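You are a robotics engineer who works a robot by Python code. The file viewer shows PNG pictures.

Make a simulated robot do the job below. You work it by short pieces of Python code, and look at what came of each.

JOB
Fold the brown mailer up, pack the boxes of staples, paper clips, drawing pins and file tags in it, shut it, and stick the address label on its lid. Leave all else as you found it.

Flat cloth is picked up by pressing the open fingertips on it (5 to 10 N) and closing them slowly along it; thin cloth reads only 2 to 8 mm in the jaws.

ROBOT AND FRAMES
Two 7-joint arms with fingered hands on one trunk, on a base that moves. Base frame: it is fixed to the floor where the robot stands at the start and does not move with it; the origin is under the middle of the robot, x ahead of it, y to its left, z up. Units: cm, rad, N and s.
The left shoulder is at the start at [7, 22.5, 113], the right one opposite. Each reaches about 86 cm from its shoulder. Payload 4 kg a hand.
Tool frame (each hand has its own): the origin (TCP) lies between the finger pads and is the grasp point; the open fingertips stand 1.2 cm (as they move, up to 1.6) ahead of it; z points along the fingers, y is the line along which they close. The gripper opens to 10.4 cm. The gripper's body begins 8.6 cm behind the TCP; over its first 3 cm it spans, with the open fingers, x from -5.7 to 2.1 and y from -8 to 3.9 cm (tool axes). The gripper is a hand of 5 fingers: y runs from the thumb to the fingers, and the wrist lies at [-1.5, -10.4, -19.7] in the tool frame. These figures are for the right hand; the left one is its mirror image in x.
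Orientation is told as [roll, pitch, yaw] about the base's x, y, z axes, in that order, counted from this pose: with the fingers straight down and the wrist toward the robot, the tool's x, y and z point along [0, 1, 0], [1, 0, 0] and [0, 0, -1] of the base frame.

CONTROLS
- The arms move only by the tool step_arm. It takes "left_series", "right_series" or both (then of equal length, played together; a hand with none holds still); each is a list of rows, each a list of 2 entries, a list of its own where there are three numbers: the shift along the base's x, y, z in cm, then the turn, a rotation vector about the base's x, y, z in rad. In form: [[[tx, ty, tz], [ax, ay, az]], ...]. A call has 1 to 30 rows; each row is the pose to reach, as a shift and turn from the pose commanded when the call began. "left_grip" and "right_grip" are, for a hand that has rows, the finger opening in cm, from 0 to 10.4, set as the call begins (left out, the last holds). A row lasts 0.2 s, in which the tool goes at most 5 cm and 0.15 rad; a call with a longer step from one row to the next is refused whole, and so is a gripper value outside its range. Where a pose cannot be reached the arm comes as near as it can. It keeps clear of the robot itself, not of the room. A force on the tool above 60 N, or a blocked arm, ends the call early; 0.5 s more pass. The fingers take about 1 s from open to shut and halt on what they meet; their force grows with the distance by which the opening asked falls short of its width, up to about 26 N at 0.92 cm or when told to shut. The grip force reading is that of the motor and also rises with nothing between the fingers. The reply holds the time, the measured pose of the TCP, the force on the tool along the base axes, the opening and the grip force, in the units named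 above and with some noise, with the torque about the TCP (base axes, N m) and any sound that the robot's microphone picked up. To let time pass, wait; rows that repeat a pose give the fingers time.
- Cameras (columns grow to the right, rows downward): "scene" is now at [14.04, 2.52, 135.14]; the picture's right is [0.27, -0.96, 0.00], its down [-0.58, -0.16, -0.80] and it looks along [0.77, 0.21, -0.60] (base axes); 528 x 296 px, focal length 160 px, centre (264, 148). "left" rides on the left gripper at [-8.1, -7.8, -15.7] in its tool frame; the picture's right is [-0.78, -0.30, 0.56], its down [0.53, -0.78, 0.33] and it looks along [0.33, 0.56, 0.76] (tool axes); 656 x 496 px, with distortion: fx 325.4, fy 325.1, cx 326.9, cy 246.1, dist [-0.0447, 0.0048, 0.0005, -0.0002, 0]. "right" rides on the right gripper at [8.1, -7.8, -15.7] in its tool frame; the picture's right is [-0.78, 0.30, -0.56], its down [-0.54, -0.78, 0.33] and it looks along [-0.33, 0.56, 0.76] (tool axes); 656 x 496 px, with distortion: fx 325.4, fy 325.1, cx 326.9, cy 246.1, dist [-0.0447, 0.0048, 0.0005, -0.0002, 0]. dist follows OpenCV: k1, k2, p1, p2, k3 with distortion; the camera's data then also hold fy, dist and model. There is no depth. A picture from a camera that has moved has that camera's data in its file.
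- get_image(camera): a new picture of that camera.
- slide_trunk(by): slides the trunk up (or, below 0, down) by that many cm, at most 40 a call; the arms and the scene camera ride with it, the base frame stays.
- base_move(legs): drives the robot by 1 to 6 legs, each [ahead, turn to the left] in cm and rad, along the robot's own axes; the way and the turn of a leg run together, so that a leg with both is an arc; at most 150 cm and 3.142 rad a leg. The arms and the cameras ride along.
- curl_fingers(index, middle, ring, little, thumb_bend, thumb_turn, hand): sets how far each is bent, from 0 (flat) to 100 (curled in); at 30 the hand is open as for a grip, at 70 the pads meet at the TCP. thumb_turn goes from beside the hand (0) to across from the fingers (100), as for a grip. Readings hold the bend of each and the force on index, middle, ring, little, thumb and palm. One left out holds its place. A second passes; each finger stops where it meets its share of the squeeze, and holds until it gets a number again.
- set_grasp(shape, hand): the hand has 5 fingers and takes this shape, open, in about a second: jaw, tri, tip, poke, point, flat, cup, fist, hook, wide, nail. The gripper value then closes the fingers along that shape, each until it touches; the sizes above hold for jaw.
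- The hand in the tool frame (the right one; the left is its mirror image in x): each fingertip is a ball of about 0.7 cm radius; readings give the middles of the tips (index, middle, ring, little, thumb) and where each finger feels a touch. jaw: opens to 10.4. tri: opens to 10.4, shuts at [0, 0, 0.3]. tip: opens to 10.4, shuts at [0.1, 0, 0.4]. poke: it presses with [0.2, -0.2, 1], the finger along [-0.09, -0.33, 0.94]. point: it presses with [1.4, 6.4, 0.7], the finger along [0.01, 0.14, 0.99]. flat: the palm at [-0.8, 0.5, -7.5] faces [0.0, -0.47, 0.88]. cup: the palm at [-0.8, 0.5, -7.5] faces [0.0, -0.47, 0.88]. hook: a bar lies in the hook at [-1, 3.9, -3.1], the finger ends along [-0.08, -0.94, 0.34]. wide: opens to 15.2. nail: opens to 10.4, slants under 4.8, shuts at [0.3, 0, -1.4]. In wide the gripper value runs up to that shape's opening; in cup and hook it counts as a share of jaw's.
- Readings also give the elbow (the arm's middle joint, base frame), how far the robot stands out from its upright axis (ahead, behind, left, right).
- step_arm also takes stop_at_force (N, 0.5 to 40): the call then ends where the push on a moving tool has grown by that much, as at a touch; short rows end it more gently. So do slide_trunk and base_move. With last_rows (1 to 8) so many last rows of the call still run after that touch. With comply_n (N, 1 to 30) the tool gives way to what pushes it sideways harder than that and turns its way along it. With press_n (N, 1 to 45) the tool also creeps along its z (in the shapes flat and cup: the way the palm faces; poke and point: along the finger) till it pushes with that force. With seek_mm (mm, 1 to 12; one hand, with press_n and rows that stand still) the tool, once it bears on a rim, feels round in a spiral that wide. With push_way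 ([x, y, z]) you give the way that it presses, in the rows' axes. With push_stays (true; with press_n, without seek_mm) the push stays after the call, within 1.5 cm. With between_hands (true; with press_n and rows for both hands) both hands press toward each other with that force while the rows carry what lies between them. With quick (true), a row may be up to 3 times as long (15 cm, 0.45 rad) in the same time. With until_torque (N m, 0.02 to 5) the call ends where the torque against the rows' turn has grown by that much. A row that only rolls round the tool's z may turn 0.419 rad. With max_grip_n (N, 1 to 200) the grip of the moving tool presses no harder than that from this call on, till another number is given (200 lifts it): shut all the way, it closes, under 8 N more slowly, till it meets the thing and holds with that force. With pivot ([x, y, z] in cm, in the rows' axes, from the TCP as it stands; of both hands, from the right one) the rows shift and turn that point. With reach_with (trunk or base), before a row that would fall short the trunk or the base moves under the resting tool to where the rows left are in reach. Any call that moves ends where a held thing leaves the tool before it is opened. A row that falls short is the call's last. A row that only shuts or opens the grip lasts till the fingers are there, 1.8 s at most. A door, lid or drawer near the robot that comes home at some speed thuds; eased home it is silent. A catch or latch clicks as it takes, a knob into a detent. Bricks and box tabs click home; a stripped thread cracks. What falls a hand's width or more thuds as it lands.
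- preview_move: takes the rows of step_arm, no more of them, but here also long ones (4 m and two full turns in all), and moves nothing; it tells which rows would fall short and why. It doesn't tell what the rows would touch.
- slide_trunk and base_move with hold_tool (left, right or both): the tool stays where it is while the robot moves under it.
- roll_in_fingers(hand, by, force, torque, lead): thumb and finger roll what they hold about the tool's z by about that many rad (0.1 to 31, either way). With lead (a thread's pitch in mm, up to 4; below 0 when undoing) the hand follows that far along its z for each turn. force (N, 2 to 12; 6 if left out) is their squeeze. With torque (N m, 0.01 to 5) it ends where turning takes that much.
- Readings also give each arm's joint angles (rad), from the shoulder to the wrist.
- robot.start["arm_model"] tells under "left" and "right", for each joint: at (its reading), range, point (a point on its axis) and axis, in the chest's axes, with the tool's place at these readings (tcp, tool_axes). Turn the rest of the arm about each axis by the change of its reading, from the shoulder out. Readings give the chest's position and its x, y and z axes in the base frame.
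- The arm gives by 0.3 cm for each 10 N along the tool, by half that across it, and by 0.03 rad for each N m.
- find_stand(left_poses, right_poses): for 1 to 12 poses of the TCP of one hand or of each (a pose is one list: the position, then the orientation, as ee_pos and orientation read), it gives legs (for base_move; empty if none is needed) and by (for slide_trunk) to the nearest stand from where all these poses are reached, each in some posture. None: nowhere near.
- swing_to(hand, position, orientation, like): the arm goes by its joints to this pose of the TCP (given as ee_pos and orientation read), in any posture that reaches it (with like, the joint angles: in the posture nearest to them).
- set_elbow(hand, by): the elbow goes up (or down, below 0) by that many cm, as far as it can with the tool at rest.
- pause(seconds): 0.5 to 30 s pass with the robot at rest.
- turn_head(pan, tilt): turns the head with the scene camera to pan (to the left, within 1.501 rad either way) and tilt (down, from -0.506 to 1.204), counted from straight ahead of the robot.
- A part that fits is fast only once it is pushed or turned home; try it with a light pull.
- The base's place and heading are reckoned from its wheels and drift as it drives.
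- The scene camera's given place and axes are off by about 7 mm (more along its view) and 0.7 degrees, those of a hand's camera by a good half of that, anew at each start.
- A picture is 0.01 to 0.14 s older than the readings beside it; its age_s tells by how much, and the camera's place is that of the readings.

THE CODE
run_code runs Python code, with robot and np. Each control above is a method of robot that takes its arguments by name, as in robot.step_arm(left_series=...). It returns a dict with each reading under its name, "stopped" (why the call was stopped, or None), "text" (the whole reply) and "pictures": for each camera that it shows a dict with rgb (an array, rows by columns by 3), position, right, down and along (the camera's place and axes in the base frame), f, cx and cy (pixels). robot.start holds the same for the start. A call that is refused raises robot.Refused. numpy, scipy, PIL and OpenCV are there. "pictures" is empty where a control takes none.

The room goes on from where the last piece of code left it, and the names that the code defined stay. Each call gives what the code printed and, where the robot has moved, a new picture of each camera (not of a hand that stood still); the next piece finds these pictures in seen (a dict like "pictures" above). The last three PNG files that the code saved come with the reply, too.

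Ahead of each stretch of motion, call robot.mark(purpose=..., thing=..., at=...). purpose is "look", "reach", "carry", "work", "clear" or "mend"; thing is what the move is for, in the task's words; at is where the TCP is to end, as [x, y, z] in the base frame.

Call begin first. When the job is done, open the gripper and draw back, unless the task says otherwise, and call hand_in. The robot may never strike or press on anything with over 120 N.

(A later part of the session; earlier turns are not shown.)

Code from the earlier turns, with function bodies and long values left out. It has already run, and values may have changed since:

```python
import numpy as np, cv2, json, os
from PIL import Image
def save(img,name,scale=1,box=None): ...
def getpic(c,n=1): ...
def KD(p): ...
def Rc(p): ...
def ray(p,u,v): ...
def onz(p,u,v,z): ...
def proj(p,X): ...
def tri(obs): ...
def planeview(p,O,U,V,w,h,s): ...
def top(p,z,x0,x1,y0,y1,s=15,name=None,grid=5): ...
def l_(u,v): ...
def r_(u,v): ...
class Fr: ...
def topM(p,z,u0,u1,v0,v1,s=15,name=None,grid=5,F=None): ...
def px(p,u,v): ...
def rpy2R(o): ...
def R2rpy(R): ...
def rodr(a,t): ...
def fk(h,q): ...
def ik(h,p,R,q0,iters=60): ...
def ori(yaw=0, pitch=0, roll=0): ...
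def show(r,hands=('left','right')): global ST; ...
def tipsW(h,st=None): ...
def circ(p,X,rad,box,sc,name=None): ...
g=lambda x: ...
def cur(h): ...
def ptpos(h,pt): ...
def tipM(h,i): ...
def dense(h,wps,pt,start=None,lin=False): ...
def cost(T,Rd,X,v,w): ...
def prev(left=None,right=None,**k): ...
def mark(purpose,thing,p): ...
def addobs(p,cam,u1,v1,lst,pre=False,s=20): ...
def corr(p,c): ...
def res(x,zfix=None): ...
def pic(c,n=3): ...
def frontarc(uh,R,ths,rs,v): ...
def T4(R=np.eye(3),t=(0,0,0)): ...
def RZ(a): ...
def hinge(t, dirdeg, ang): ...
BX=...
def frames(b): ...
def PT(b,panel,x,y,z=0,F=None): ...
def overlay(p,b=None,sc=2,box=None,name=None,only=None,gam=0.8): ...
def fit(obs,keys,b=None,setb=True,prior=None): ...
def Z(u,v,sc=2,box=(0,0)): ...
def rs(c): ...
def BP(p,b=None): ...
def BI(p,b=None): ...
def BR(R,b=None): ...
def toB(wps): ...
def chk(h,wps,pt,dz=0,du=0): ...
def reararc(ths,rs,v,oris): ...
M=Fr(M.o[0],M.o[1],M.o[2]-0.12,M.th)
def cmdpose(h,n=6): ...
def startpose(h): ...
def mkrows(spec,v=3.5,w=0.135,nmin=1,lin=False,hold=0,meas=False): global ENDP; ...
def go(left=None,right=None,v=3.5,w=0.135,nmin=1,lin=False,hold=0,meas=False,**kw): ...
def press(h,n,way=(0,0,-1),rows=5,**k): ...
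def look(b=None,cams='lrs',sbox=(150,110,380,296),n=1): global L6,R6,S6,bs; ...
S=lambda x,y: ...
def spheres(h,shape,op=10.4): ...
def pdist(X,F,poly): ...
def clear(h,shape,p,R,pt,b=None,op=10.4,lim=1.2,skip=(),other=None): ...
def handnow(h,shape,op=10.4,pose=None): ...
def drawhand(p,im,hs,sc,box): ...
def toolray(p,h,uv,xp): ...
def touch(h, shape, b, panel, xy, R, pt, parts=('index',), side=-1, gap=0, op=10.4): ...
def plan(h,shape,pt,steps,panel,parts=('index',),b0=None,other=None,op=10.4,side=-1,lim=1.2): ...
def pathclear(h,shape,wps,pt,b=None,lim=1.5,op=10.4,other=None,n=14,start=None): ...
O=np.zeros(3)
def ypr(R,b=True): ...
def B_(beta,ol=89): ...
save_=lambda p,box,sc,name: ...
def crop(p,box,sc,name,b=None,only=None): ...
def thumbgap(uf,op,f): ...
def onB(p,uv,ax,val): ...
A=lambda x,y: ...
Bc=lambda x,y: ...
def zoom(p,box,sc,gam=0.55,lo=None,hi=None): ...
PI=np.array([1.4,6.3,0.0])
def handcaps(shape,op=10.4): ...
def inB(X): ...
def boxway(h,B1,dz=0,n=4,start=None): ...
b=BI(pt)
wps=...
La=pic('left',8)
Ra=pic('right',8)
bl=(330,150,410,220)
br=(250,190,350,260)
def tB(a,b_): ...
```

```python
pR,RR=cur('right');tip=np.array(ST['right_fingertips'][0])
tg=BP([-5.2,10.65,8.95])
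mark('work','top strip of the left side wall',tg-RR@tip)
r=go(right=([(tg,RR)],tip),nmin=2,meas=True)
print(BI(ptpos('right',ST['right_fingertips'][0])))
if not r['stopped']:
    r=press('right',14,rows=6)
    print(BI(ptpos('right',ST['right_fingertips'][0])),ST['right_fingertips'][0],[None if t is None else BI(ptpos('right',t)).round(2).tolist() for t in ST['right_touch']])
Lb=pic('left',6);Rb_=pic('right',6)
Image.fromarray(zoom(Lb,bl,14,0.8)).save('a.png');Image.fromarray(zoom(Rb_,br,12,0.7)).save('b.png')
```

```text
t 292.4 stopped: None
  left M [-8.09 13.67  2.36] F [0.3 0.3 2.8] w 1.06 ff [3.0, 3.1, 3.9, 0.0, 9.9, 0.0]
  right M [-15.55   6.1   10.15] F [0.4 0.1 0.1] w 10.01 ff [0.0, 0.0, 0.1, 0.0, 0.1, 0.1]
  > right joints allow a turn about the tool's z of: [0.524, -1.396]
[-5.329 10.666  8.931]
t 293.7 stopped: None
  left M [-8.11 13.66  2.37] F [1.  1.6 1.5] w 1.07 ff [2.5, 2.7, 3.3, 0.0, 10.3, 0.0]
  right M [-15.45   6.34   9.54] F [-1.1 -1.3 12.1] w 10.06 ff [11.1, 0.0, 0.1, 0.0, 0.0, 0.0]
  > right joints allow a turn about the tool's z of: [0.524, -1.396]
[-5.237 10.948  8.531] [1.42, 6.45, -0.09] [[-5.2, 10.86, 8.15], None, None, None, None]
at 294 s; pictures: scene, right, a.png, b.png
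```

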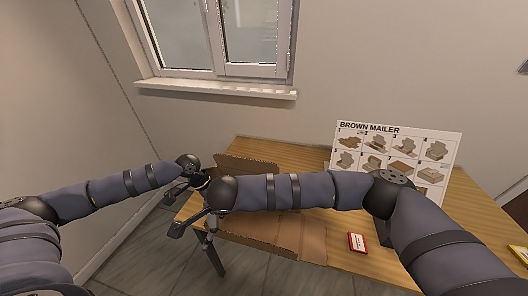

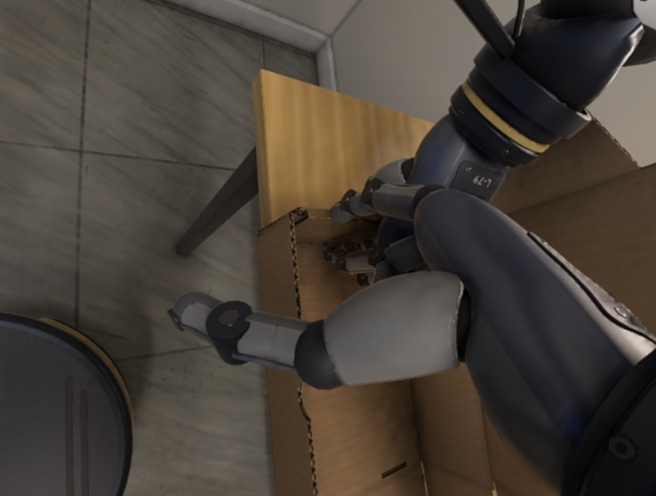

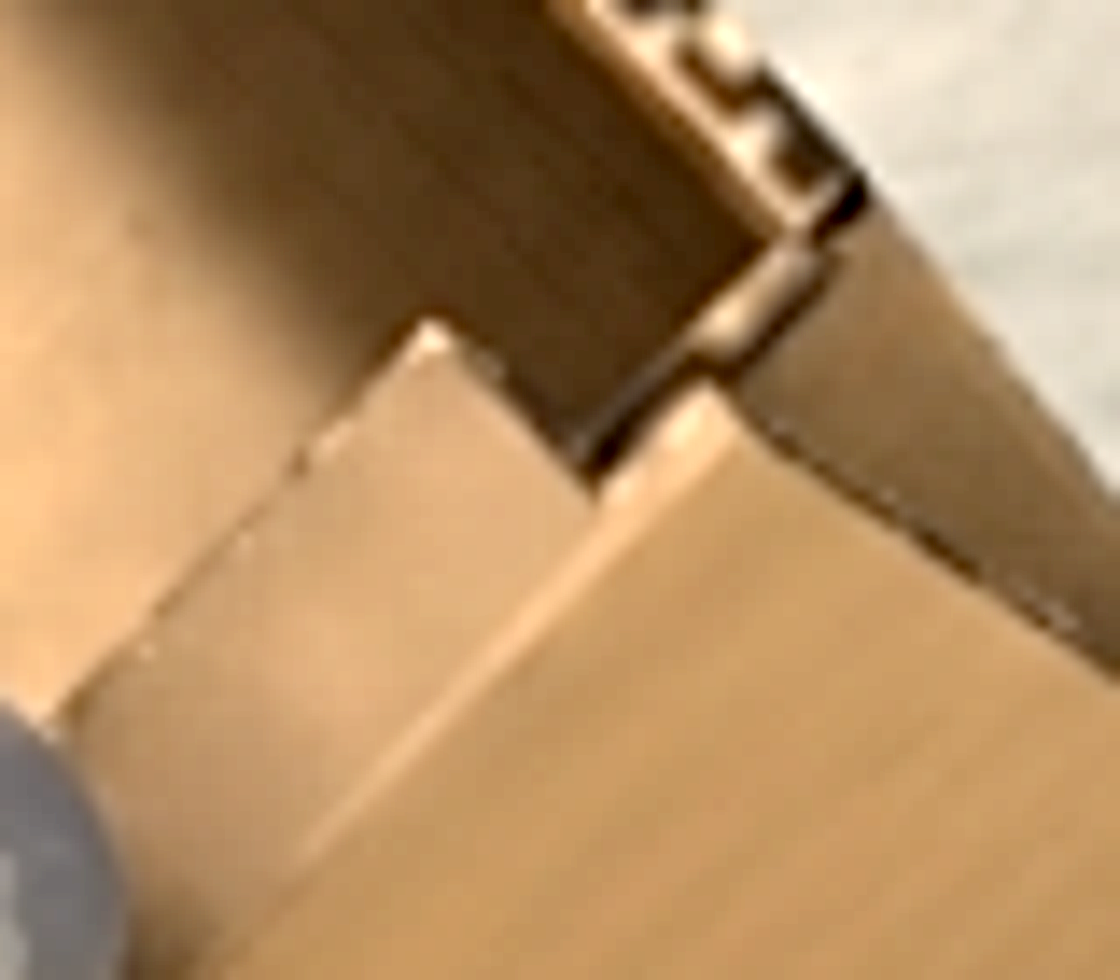

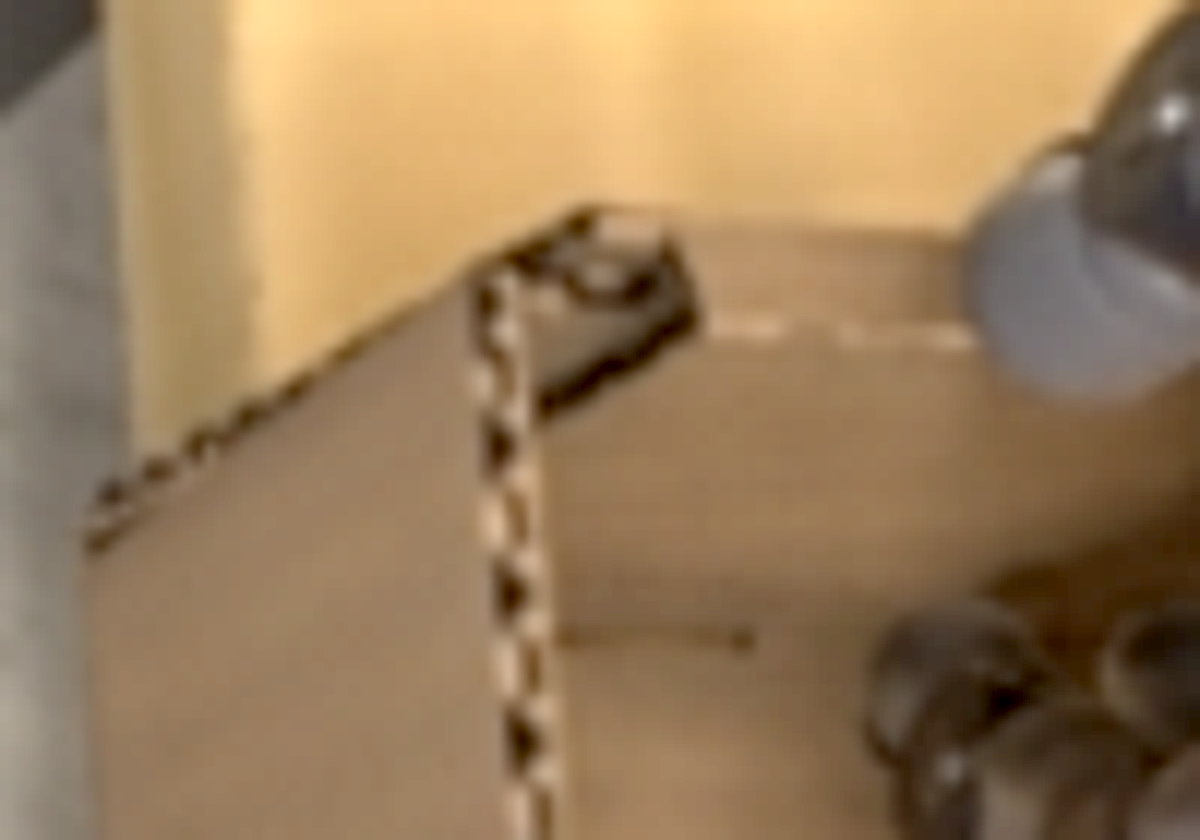

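```python
La,Ra=Lb,Rb_
print('inner',tB((430,316),(706,320)));print('outer',tB((598,505),(668,220)));print('wall',tB((742,428),(592,203)));print('front top',tB((800,215),(503,295)))
print(ST['text'])
```

```text
inner (array([-7.47, 10.66,  8.3 ]), [array([-2.7,  0.7]), array([-1.6, -0.6])])
outer (array([-7.46, 11.29,  8.01]), [array([-2.3,  0.5]), array([-1.3, -0.5])])
wall (array([-7.87, 11.38,  7.93]), [array([-2.4,  0.6]), array([-1.4, -0.6])])
front top (array([-8.32, 10.91,  7.7 ]), [array([-2.6,  0.6]), array([-1.5, -0.6])])
time_s: 293.7
left_ee_pos: [41.05, 44.75, 78.45]
left_orientation: [0.087, 0.244, -1.315]
left_ft_force: [0.4, 1.9, 1.5]
left_mean force: [0.53, 1.44, 1.39]
left_wrist_torque: [-0.09, -0.02, -0.03]
left_width: 1.07
left_grip_force: 9.3
left_shape: fingers
left_bend: [55.0, 57.0, 62.0, 56.0, 75.0, 100.0]
left_finger forces: [2.5, 2.7, 3.3, 0.0, 10.3, 0.0]
left_fingertips: [[-0.98, 2.51, 0.55], [1.07, 2.16, 0.65], [2.75, 1.79, -0.01], [4.34, 2.81, -1.21], [0.0, 0.2, 0.06]]
left_touch: [[-1.11, 1.96, 0.69], [1.06, 1.69, 0.82], [2.68, 1.32, 0.29], -, [0.0, 0.77, -0.1]]
left_joint angles: [0.845, 1.216, -1.084, 1.939, 1.599, -1.199, -1.114]
left_elbow: [9.72, 57.88, 104.05]
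right_ee_pos: [36.75, 35.32, 85.62]
right_orientation: [-0.037, 0.163, 1.349]
right_ft_force: [-0.6, -1.6, 12.1]
right_mean force: [-0.22, -1.28, 8.85]
right_still pressing with: 14
right_wrist_torque: [0.72, 0.0, 0.06]
right_width: 10.06
right_grip_force: 6.0
right_shape: fingers
right_bend: [28.0, 94.0, 97.0, 95.0, 39.0, 64.0]
right_finger forces: [11.1, 0.0, 0.1, 0.0, 0.0, 0.0]
right_fingertips: [[1.42, 6.45, -0.09], [-1.03, -0.49, -4.93], [-2.6, -0.79, -5.89], [-3.64, -1.04, -5.92], [6.63, -3.7, -1.62]]
right_touch: [[1.36, 6.46, 0.3], -, -, -, -]
right_joint angles: [1.449, -0.192, -1.632, 1.67, 1.044, -1.271, 0.932]
right_elbow: [53.1, 2.59, 107.98]
right joints allow a turn about the tool's z of: [0.524, -1.396]
trunk travel left (down, up): [-61.4, 32.6]
robot x, y, heading: [11.94, 2.56, 0.358]
stands out: [47.9, 27.0, 60.2, 30.8]
chest position: [12.01, 2.18, 111.92]
chest axes: [[0.9361, 0.3517, 0.0009], [-0.3517, 0.9361, 0.0005], [-0.0007, -0.0008, 1.0]]
head pan, tilt: [0.271, 0.641]
at 294 s; pictures: none, as the robot has not moved
```

```python
pR,RR=cur('right');tip=np.array(ST['right_fingertips'][0])
pc,Rcm=startpose('right');print(BI(pc+Rcm@tip))
t0=BI(pc+Rcm@tip)
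r=go(right=([(BP([t0[0],t0[1]-0.15,9.05]),Rcm),(BP([t0[0],10.5,8.95]),Rcm)],tip),nmin=2,lin=True)
print(BI(ptpos('right',ST['right_fingertips'][0])))
if not r['stopped']:
    r=press('right',26,rows=8)
    print(BI(ptpos('right',ST['right_fingertips'][0])),ST['right_fingertips'][0],[None if t is None else BI(ptpos('right',t)).round(2).tolist() for t in ST['right_touch']])
La=pic('left',6);Ra=pic('right',6)
Image.fromarray(zoom(La,bl,14,0.8)).save('a.png');Image.fromarray(zoom(Ra,br,12,0.7)).save('b.png')
```

```text
[-5.346 10.711  7.732]
t 294.5 stopped: None
  left M [-8.09 13.65  2.36] F [0.2 0.9 1. ] w 1.07 ff [2.9, 2.8, 3.5, 0.0, 10.1, 0.1]
  right M [-15.38   5.92  10.16] F [-0.1  0.5 -0.1] w 10.01 ff [0.1, 0.0, 0.0, 0.1, 0.0, 0.0]
  > right joints allow a turn about the tool's z of: [0.524, -1.396]
[-5.139 10.49   8.985]
t 296.6 stopped: None
  left M [-8.1  13.64  2.31] F [-0.2  2.3  0.5] w 1.29 ff [5.8, 2.9, 3.1, 0.0, 11.0, 0.0]
  right M [-15.64   6.26   9.1 ] F [-3.  -3.1 20.8] w 10.63 ff [22.0, 0.1, 0.0, 0.1, 0.0, 0.0]
  > right joints allow a turn about the tool's z of: [0.524, -1.396]
[-5.241 11.723  8.579] [1.66, 7.21, -0.49] [[-4.75, 12.11, 8.11], None, None, None, None]
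at 297 s; pictures: scene, right, a.png, b.png
```

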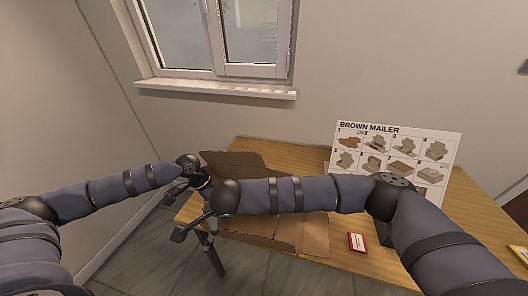

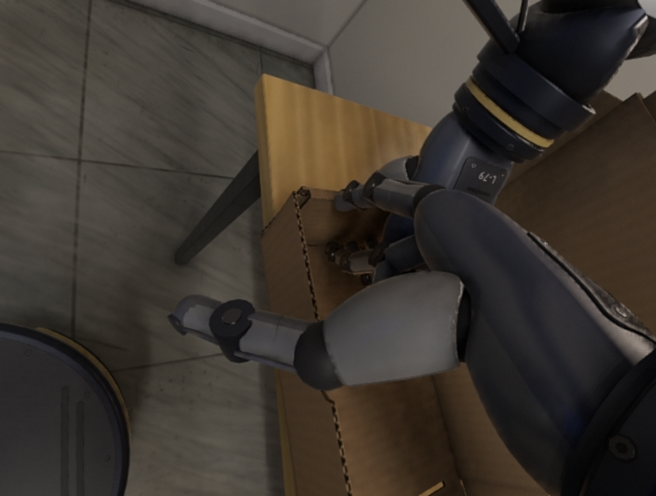

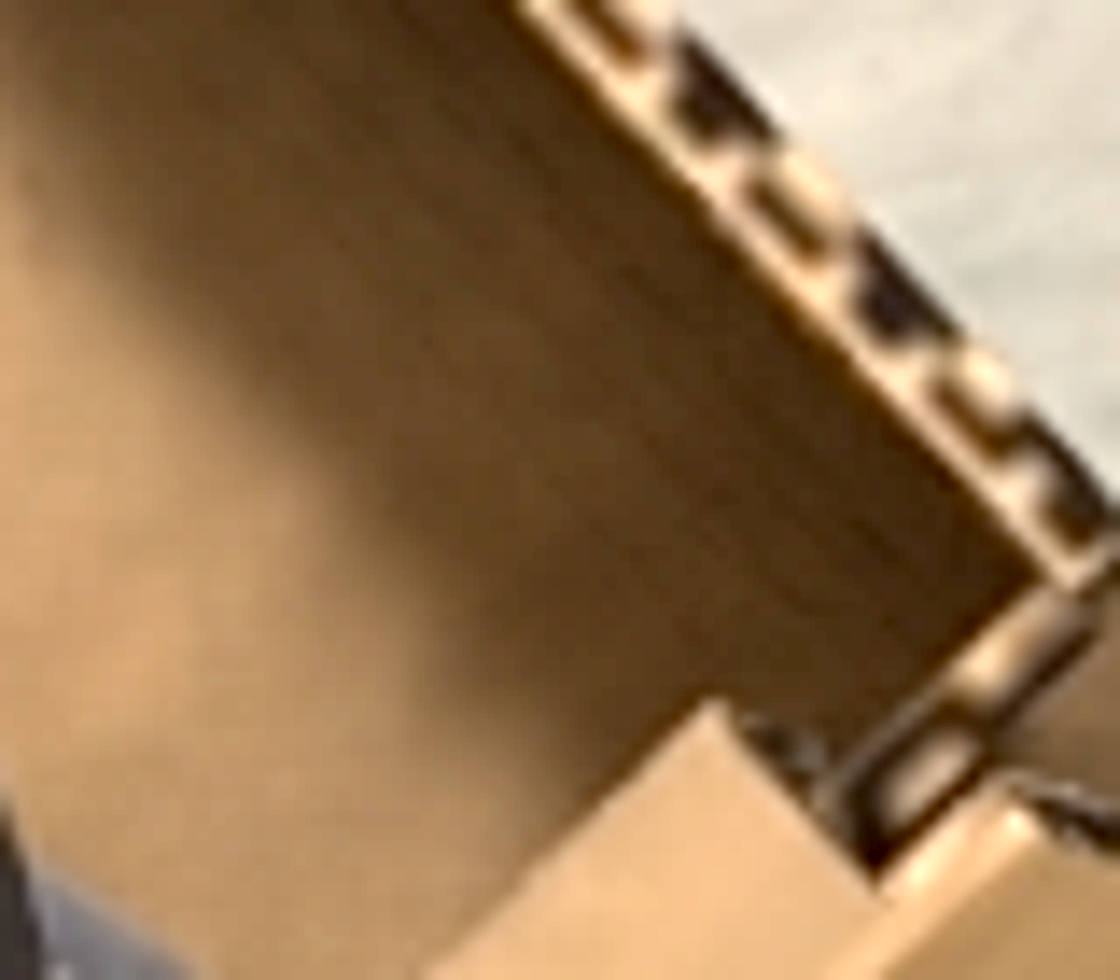

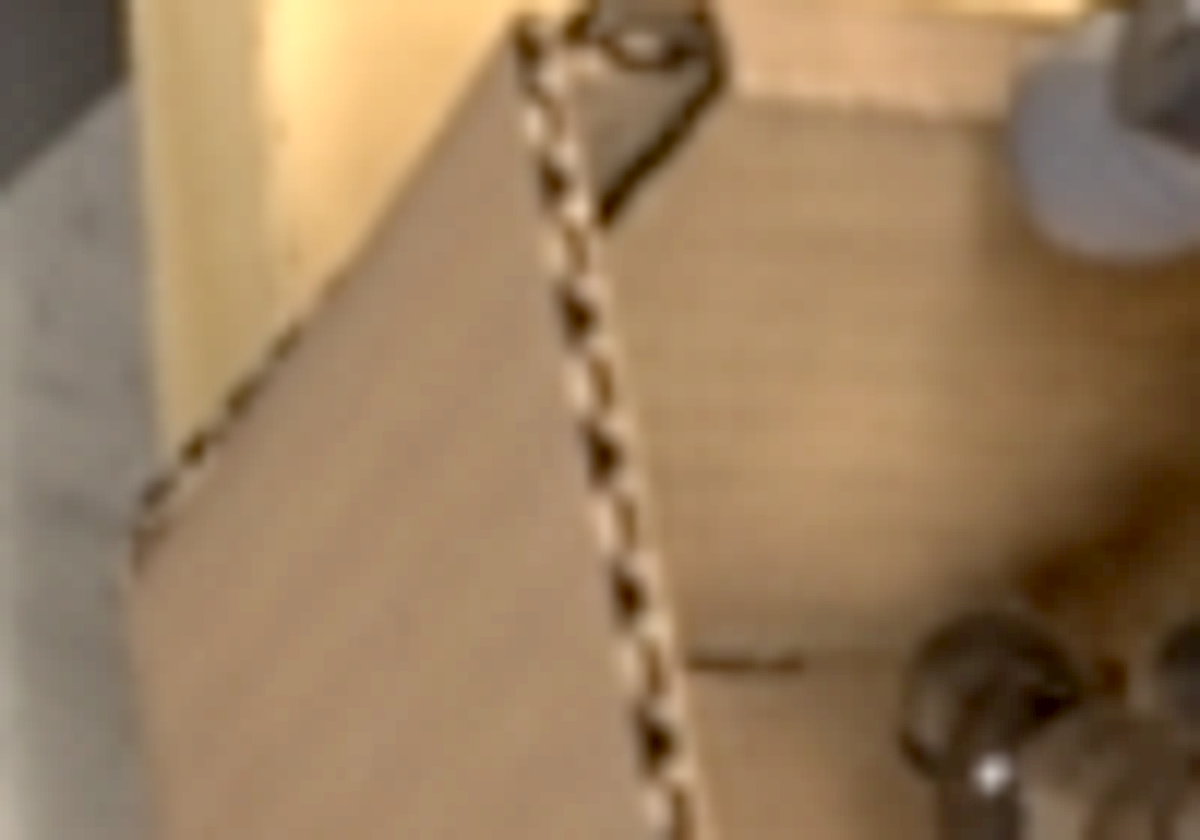

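```python
bl=(350,180,430,250);br=(255,170,355,240)
Image.fromarray(zoom(La,bl,14,0.8)).save('a.png');Image.fromarray(zoom(Ra,br,12,0.7)).save('b.png')
overlay(La,name='l.png')
```

```text
at 297 s; pictures: a.png, b.png, l.png
```

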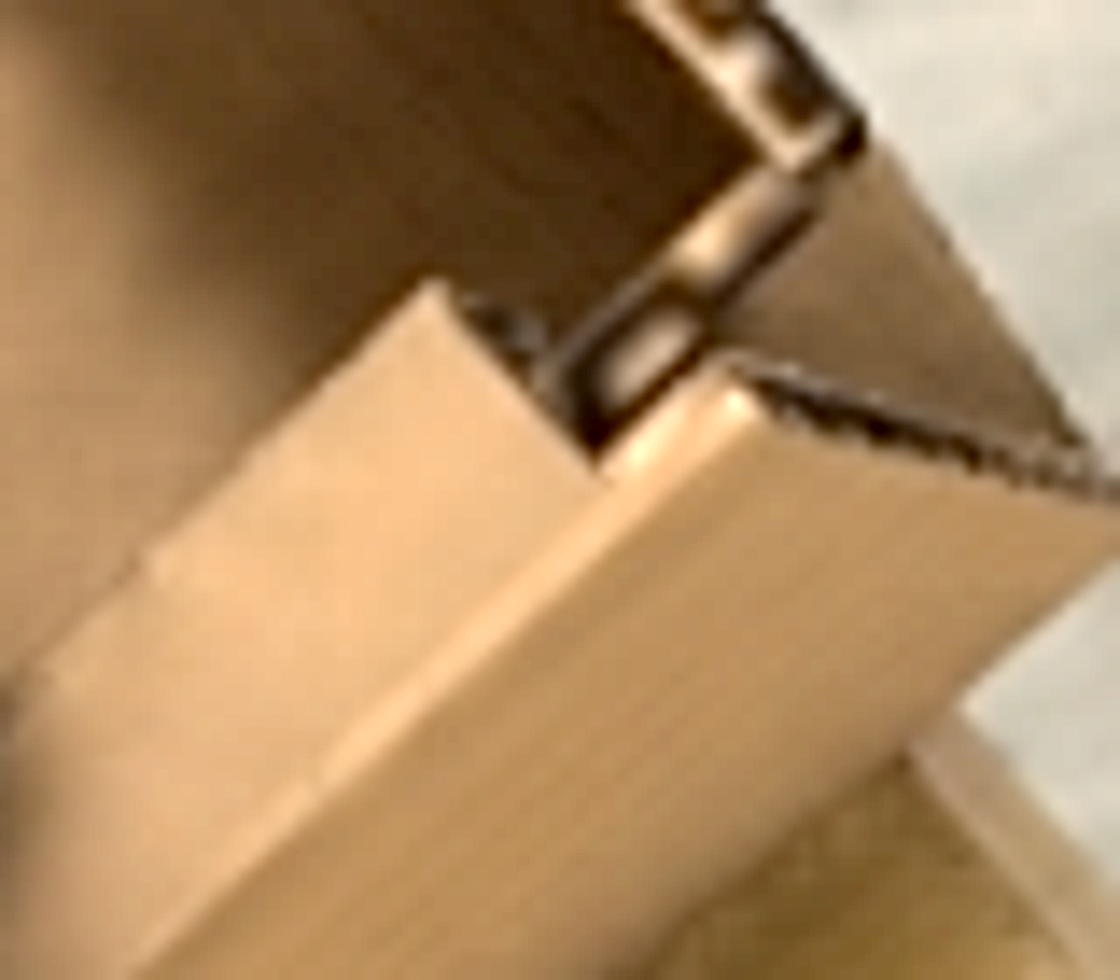

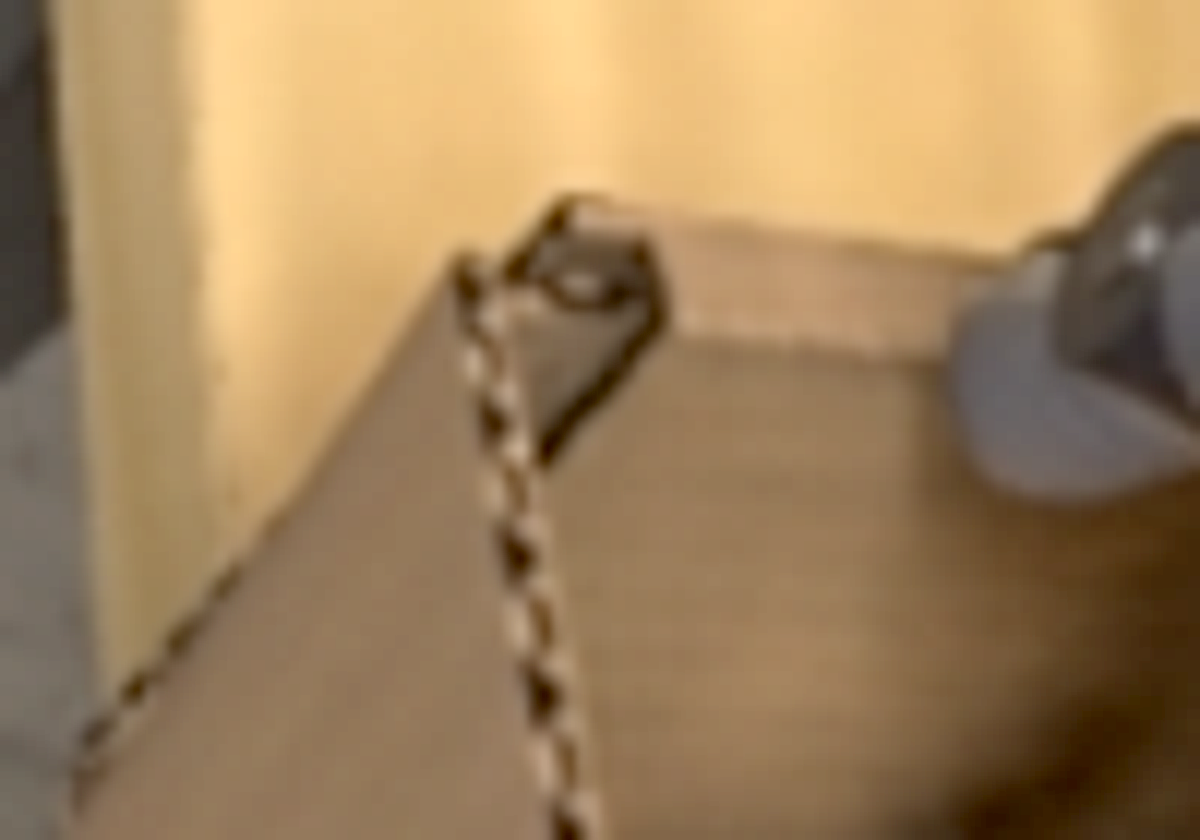

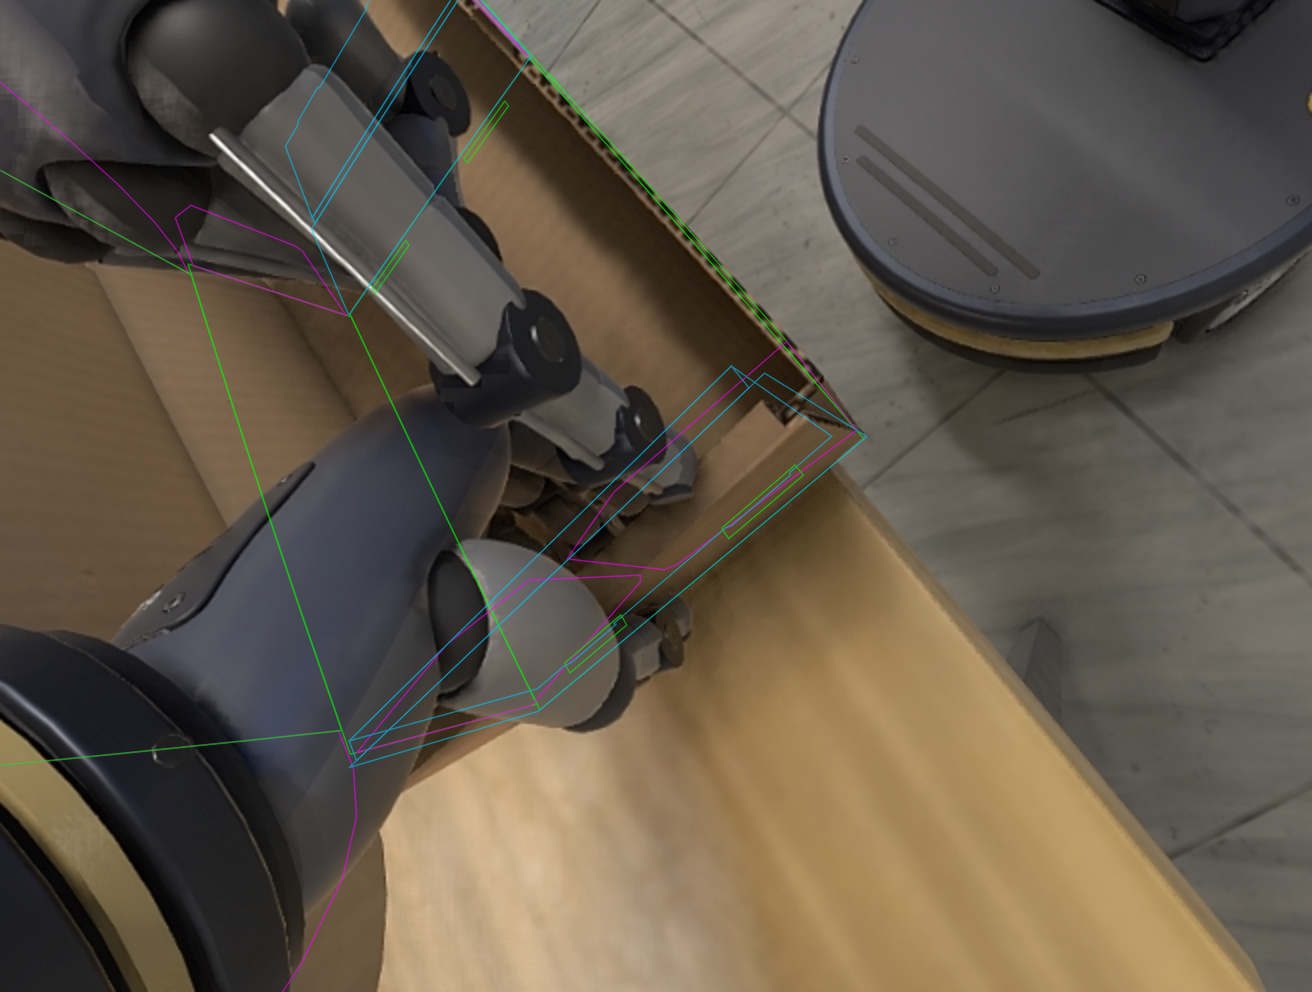

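```python
A_=tB((437,285),(672,325));B__=tB((600,480),(648,238));C_=tB((760,415),(570,195));print(A_,B__,C_,sep='\n')
X,e=tri([(La,*Z(863,437)),(Ra,*Z(75,755,12,br))]);D_=BI(M.m(X));print(D_,e)
print('wall lean',np.degrees(np.arctan2(C_[0][1]-D_[1],C_[0][2]-D_[2])),'strip',np.degrees(np.arctan2(A_[0][2]-B__[0][2],B__[0][1]-A_[0][1])))
print(ST['left_fingertips'],[None if t is None else BI(ptpos('left',t)).round(2).tolist() for t in ST['left_touch']])
Image.fromarray(zoom(Ra,(270,215,370,285),12,0.7)).save('b.png')
```

```text
(array([-7.34, 11.94,  7.98]), [array([-2.1,  0.4]), array([-1.1, -0.5])])
(array([-7.29, 12.55,  7.71]), [array([-2.5,  0.5]), array([-1.3, -0.6])])
(array([-7.74, 12.73,  7.72]), [array([-2.1,  0.4]), array([-1.1, -0.5])])
[-7.679 11.504  0.431] [array([-0.3,  0. ]), array([-0.2, -0.1])]
wall lean 9.546852120018519 strip 23.875280853927514
[[-0.96, 2.28, 0.57], [1.11, 2.05, 0.69], [2.79, 1.48, 0.0], [4.34, 2.81, -1.21], [0.11, -0.29, 0.04]] [[-1.3, 10.47, 0.64], [0.79, 10.73, 1.16], [2.36, 11.03, 2.12], None, [-0.15, 11.92, 2.39]]
at 297 s; pictures: b.png
```

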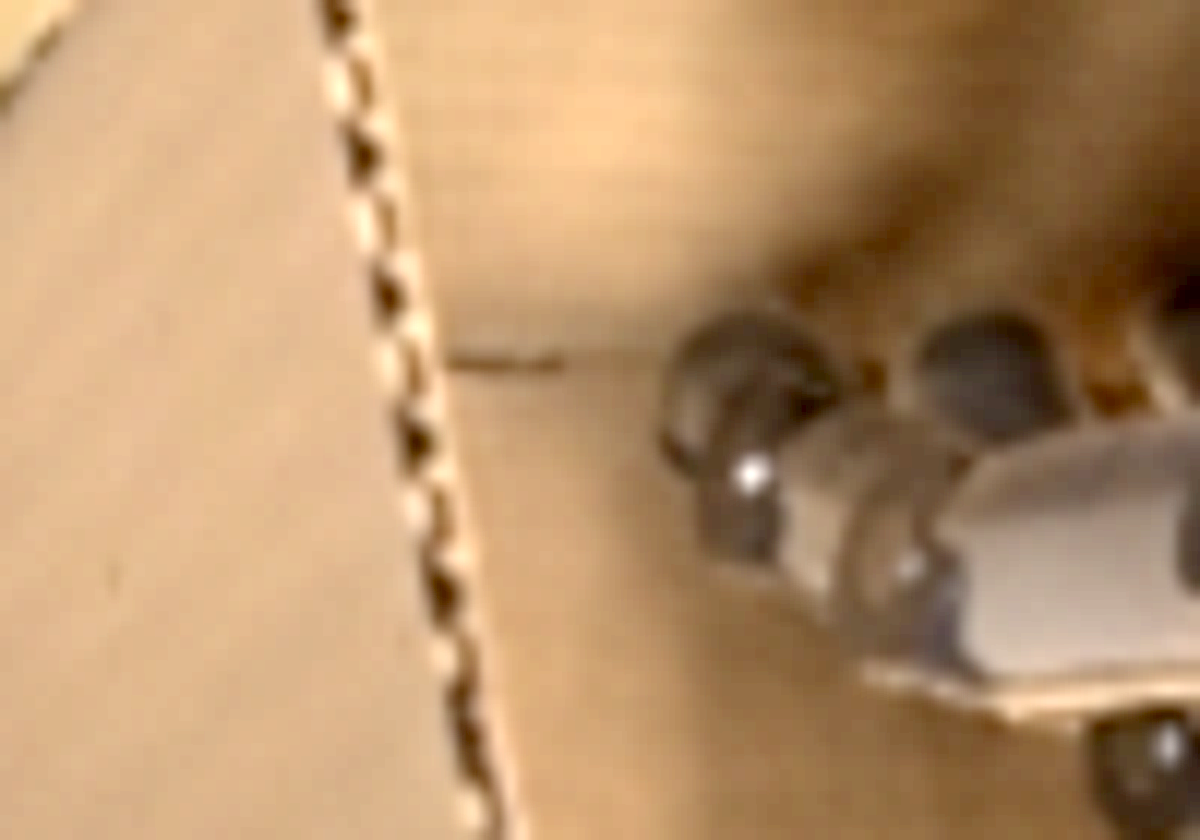

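```python
oth=handnow('left','jaw',1.5)
pc,Rcm=startpose('right');print(BI(pc+Rcm@PI),ypr(Rcm),BI(ptpos('right',PI)),ypr(cur('right')[1]))
print(clear('right','point0',*cur('right'),O,other=oth,lim=3.0,skip=('sl','il','ol','efl')))
for o in[(58,-17,-2),(58,-20,-2),(62,-20,-6),(66,-22,-6),(70,-22,-10),(58,-24,-4)]:
    p=BP([-5.3,10.2,8.6]);R=BR(ori(*o))
    print('    ',o,clear('right','point0',p,R,PI,other=oth,lim=3.0,skip=('sl','il','ol','efl')),end=' ');chk('right',[(p,R)],PI)
```

```text
[-5.382 10.341  6.576] [ 57.3 -11.1  -2.3] [-5.519 10.757  8.222] [58.  -7.6 -1.8]
{'index/hand': 1.4, 'fist/hand': 1.7, 'index/f': 2.1, 'thumb/f': 2.6}
     (58, -17, -2) {'index/hand': 0.8, 'fist/hand': 1.7, 'index/f': 2.4, 'palm/hand': 2.9, 'thumb/hand': 2.9} ['d49 m0.16']
     (58, -20, -2) {'index/hand': 0.7, 'fist/hand': 1.5, 'index/f': 2.4, 'palm/hand': 2.5, 'thumb/hand': 2.8} ['d50 m0.13']
     (62, -20, -6) {'index/hand': 1.0, 'fist/hand': 1.4, 'palm/hand': 2.3, 'index/f': 2.4, 'thumb/hand': 2.8} ['d50 m0.11']
     (66, -22, -6) {'index/hand': 0.9, 'fist/hand': 1.2, 'palm/hand': 1.8, 'index/f': 2.4, 'thumb/hand': 2.7} ['d51 m0.10']
     (70, -22, -10) {'fist/hand': 1.1, 'index/hand': 1.3, 'palm/hand': 1.8, 'index/f': 2.4, 'thumb/hand': 2.8} ['d51 m0.08']
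     (58, -24, -4) {'index/hand': 0.6, 'fist/hand': 1.3, 'palm/hand': 1.8, 'index/f': 2.4, 'thumb/hand': 2.7} ['d52 m0.07']
at 297 s; pictures: scene
```

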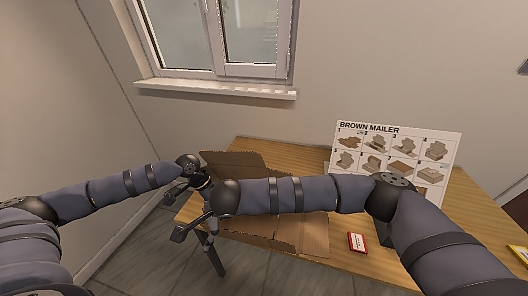

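```python
r=go(right=([(BP([-5.4,9.65,6.9]),BR(ori(60,-21,-4)))],PI),v=0.3,w=0.035)
def rep():
    print('tip',BI(ptpos('right',ST['right_fingertips'][0])).round(2),ST['right_fingertips'][0],[None if t is None else BI(ptpos('right',t)).round(2).tolist() for t in ST['right_touch']],ypr(cur('right')[1]))
    print('left',[None if t is None else BI(ptpos('left',t)).round(2).tolist() for t in ST['left_touch']])
rep()
La=pic('left',6);Ra=pic('right',6)
bl=(330,150,410,220);br=(250,190,350,260)
Image.fromarray(zoom(La,bl,14,0.8)).save('a.png');Image.fromarray(zoom(Ra,br,12,0.7)).save('b.png');overlay(La,name='l.png')
```

```text
t 298.6 stopped: None
  left M [-8.12 13.51  2.36] F [ 1.7 -0.4 -0.2] w 1.17 ff [1.7, 2.8, 4.9, 0.0, 9.6, 0.0]
  right M [-15.12   5.67  10.45] F [-0.4 -2.6 25.2] w 10.37 ff [24.4, 0.1, 0.1, 0.0, 0.1, 0.1]
  > right joints allow a turn about the tool's z of: [0.349, -1.047]
  > heard: click, click
tip [-5.09 10.53  8.61] [1.35, 6.81, -0.26] [[-4.79, 10.79, 8.02], None, None, None, None] [ 60.9 -17.2  -3.2]
left [[-1.38, 10.54, 1.14], [0.82, 10.48, 1.13], [2.47, 10.6, 2.11], None, [-0.16, 11.49, 2.33]]
at 299 s; pictures: scene, right, a.png, b.png, l.png
```

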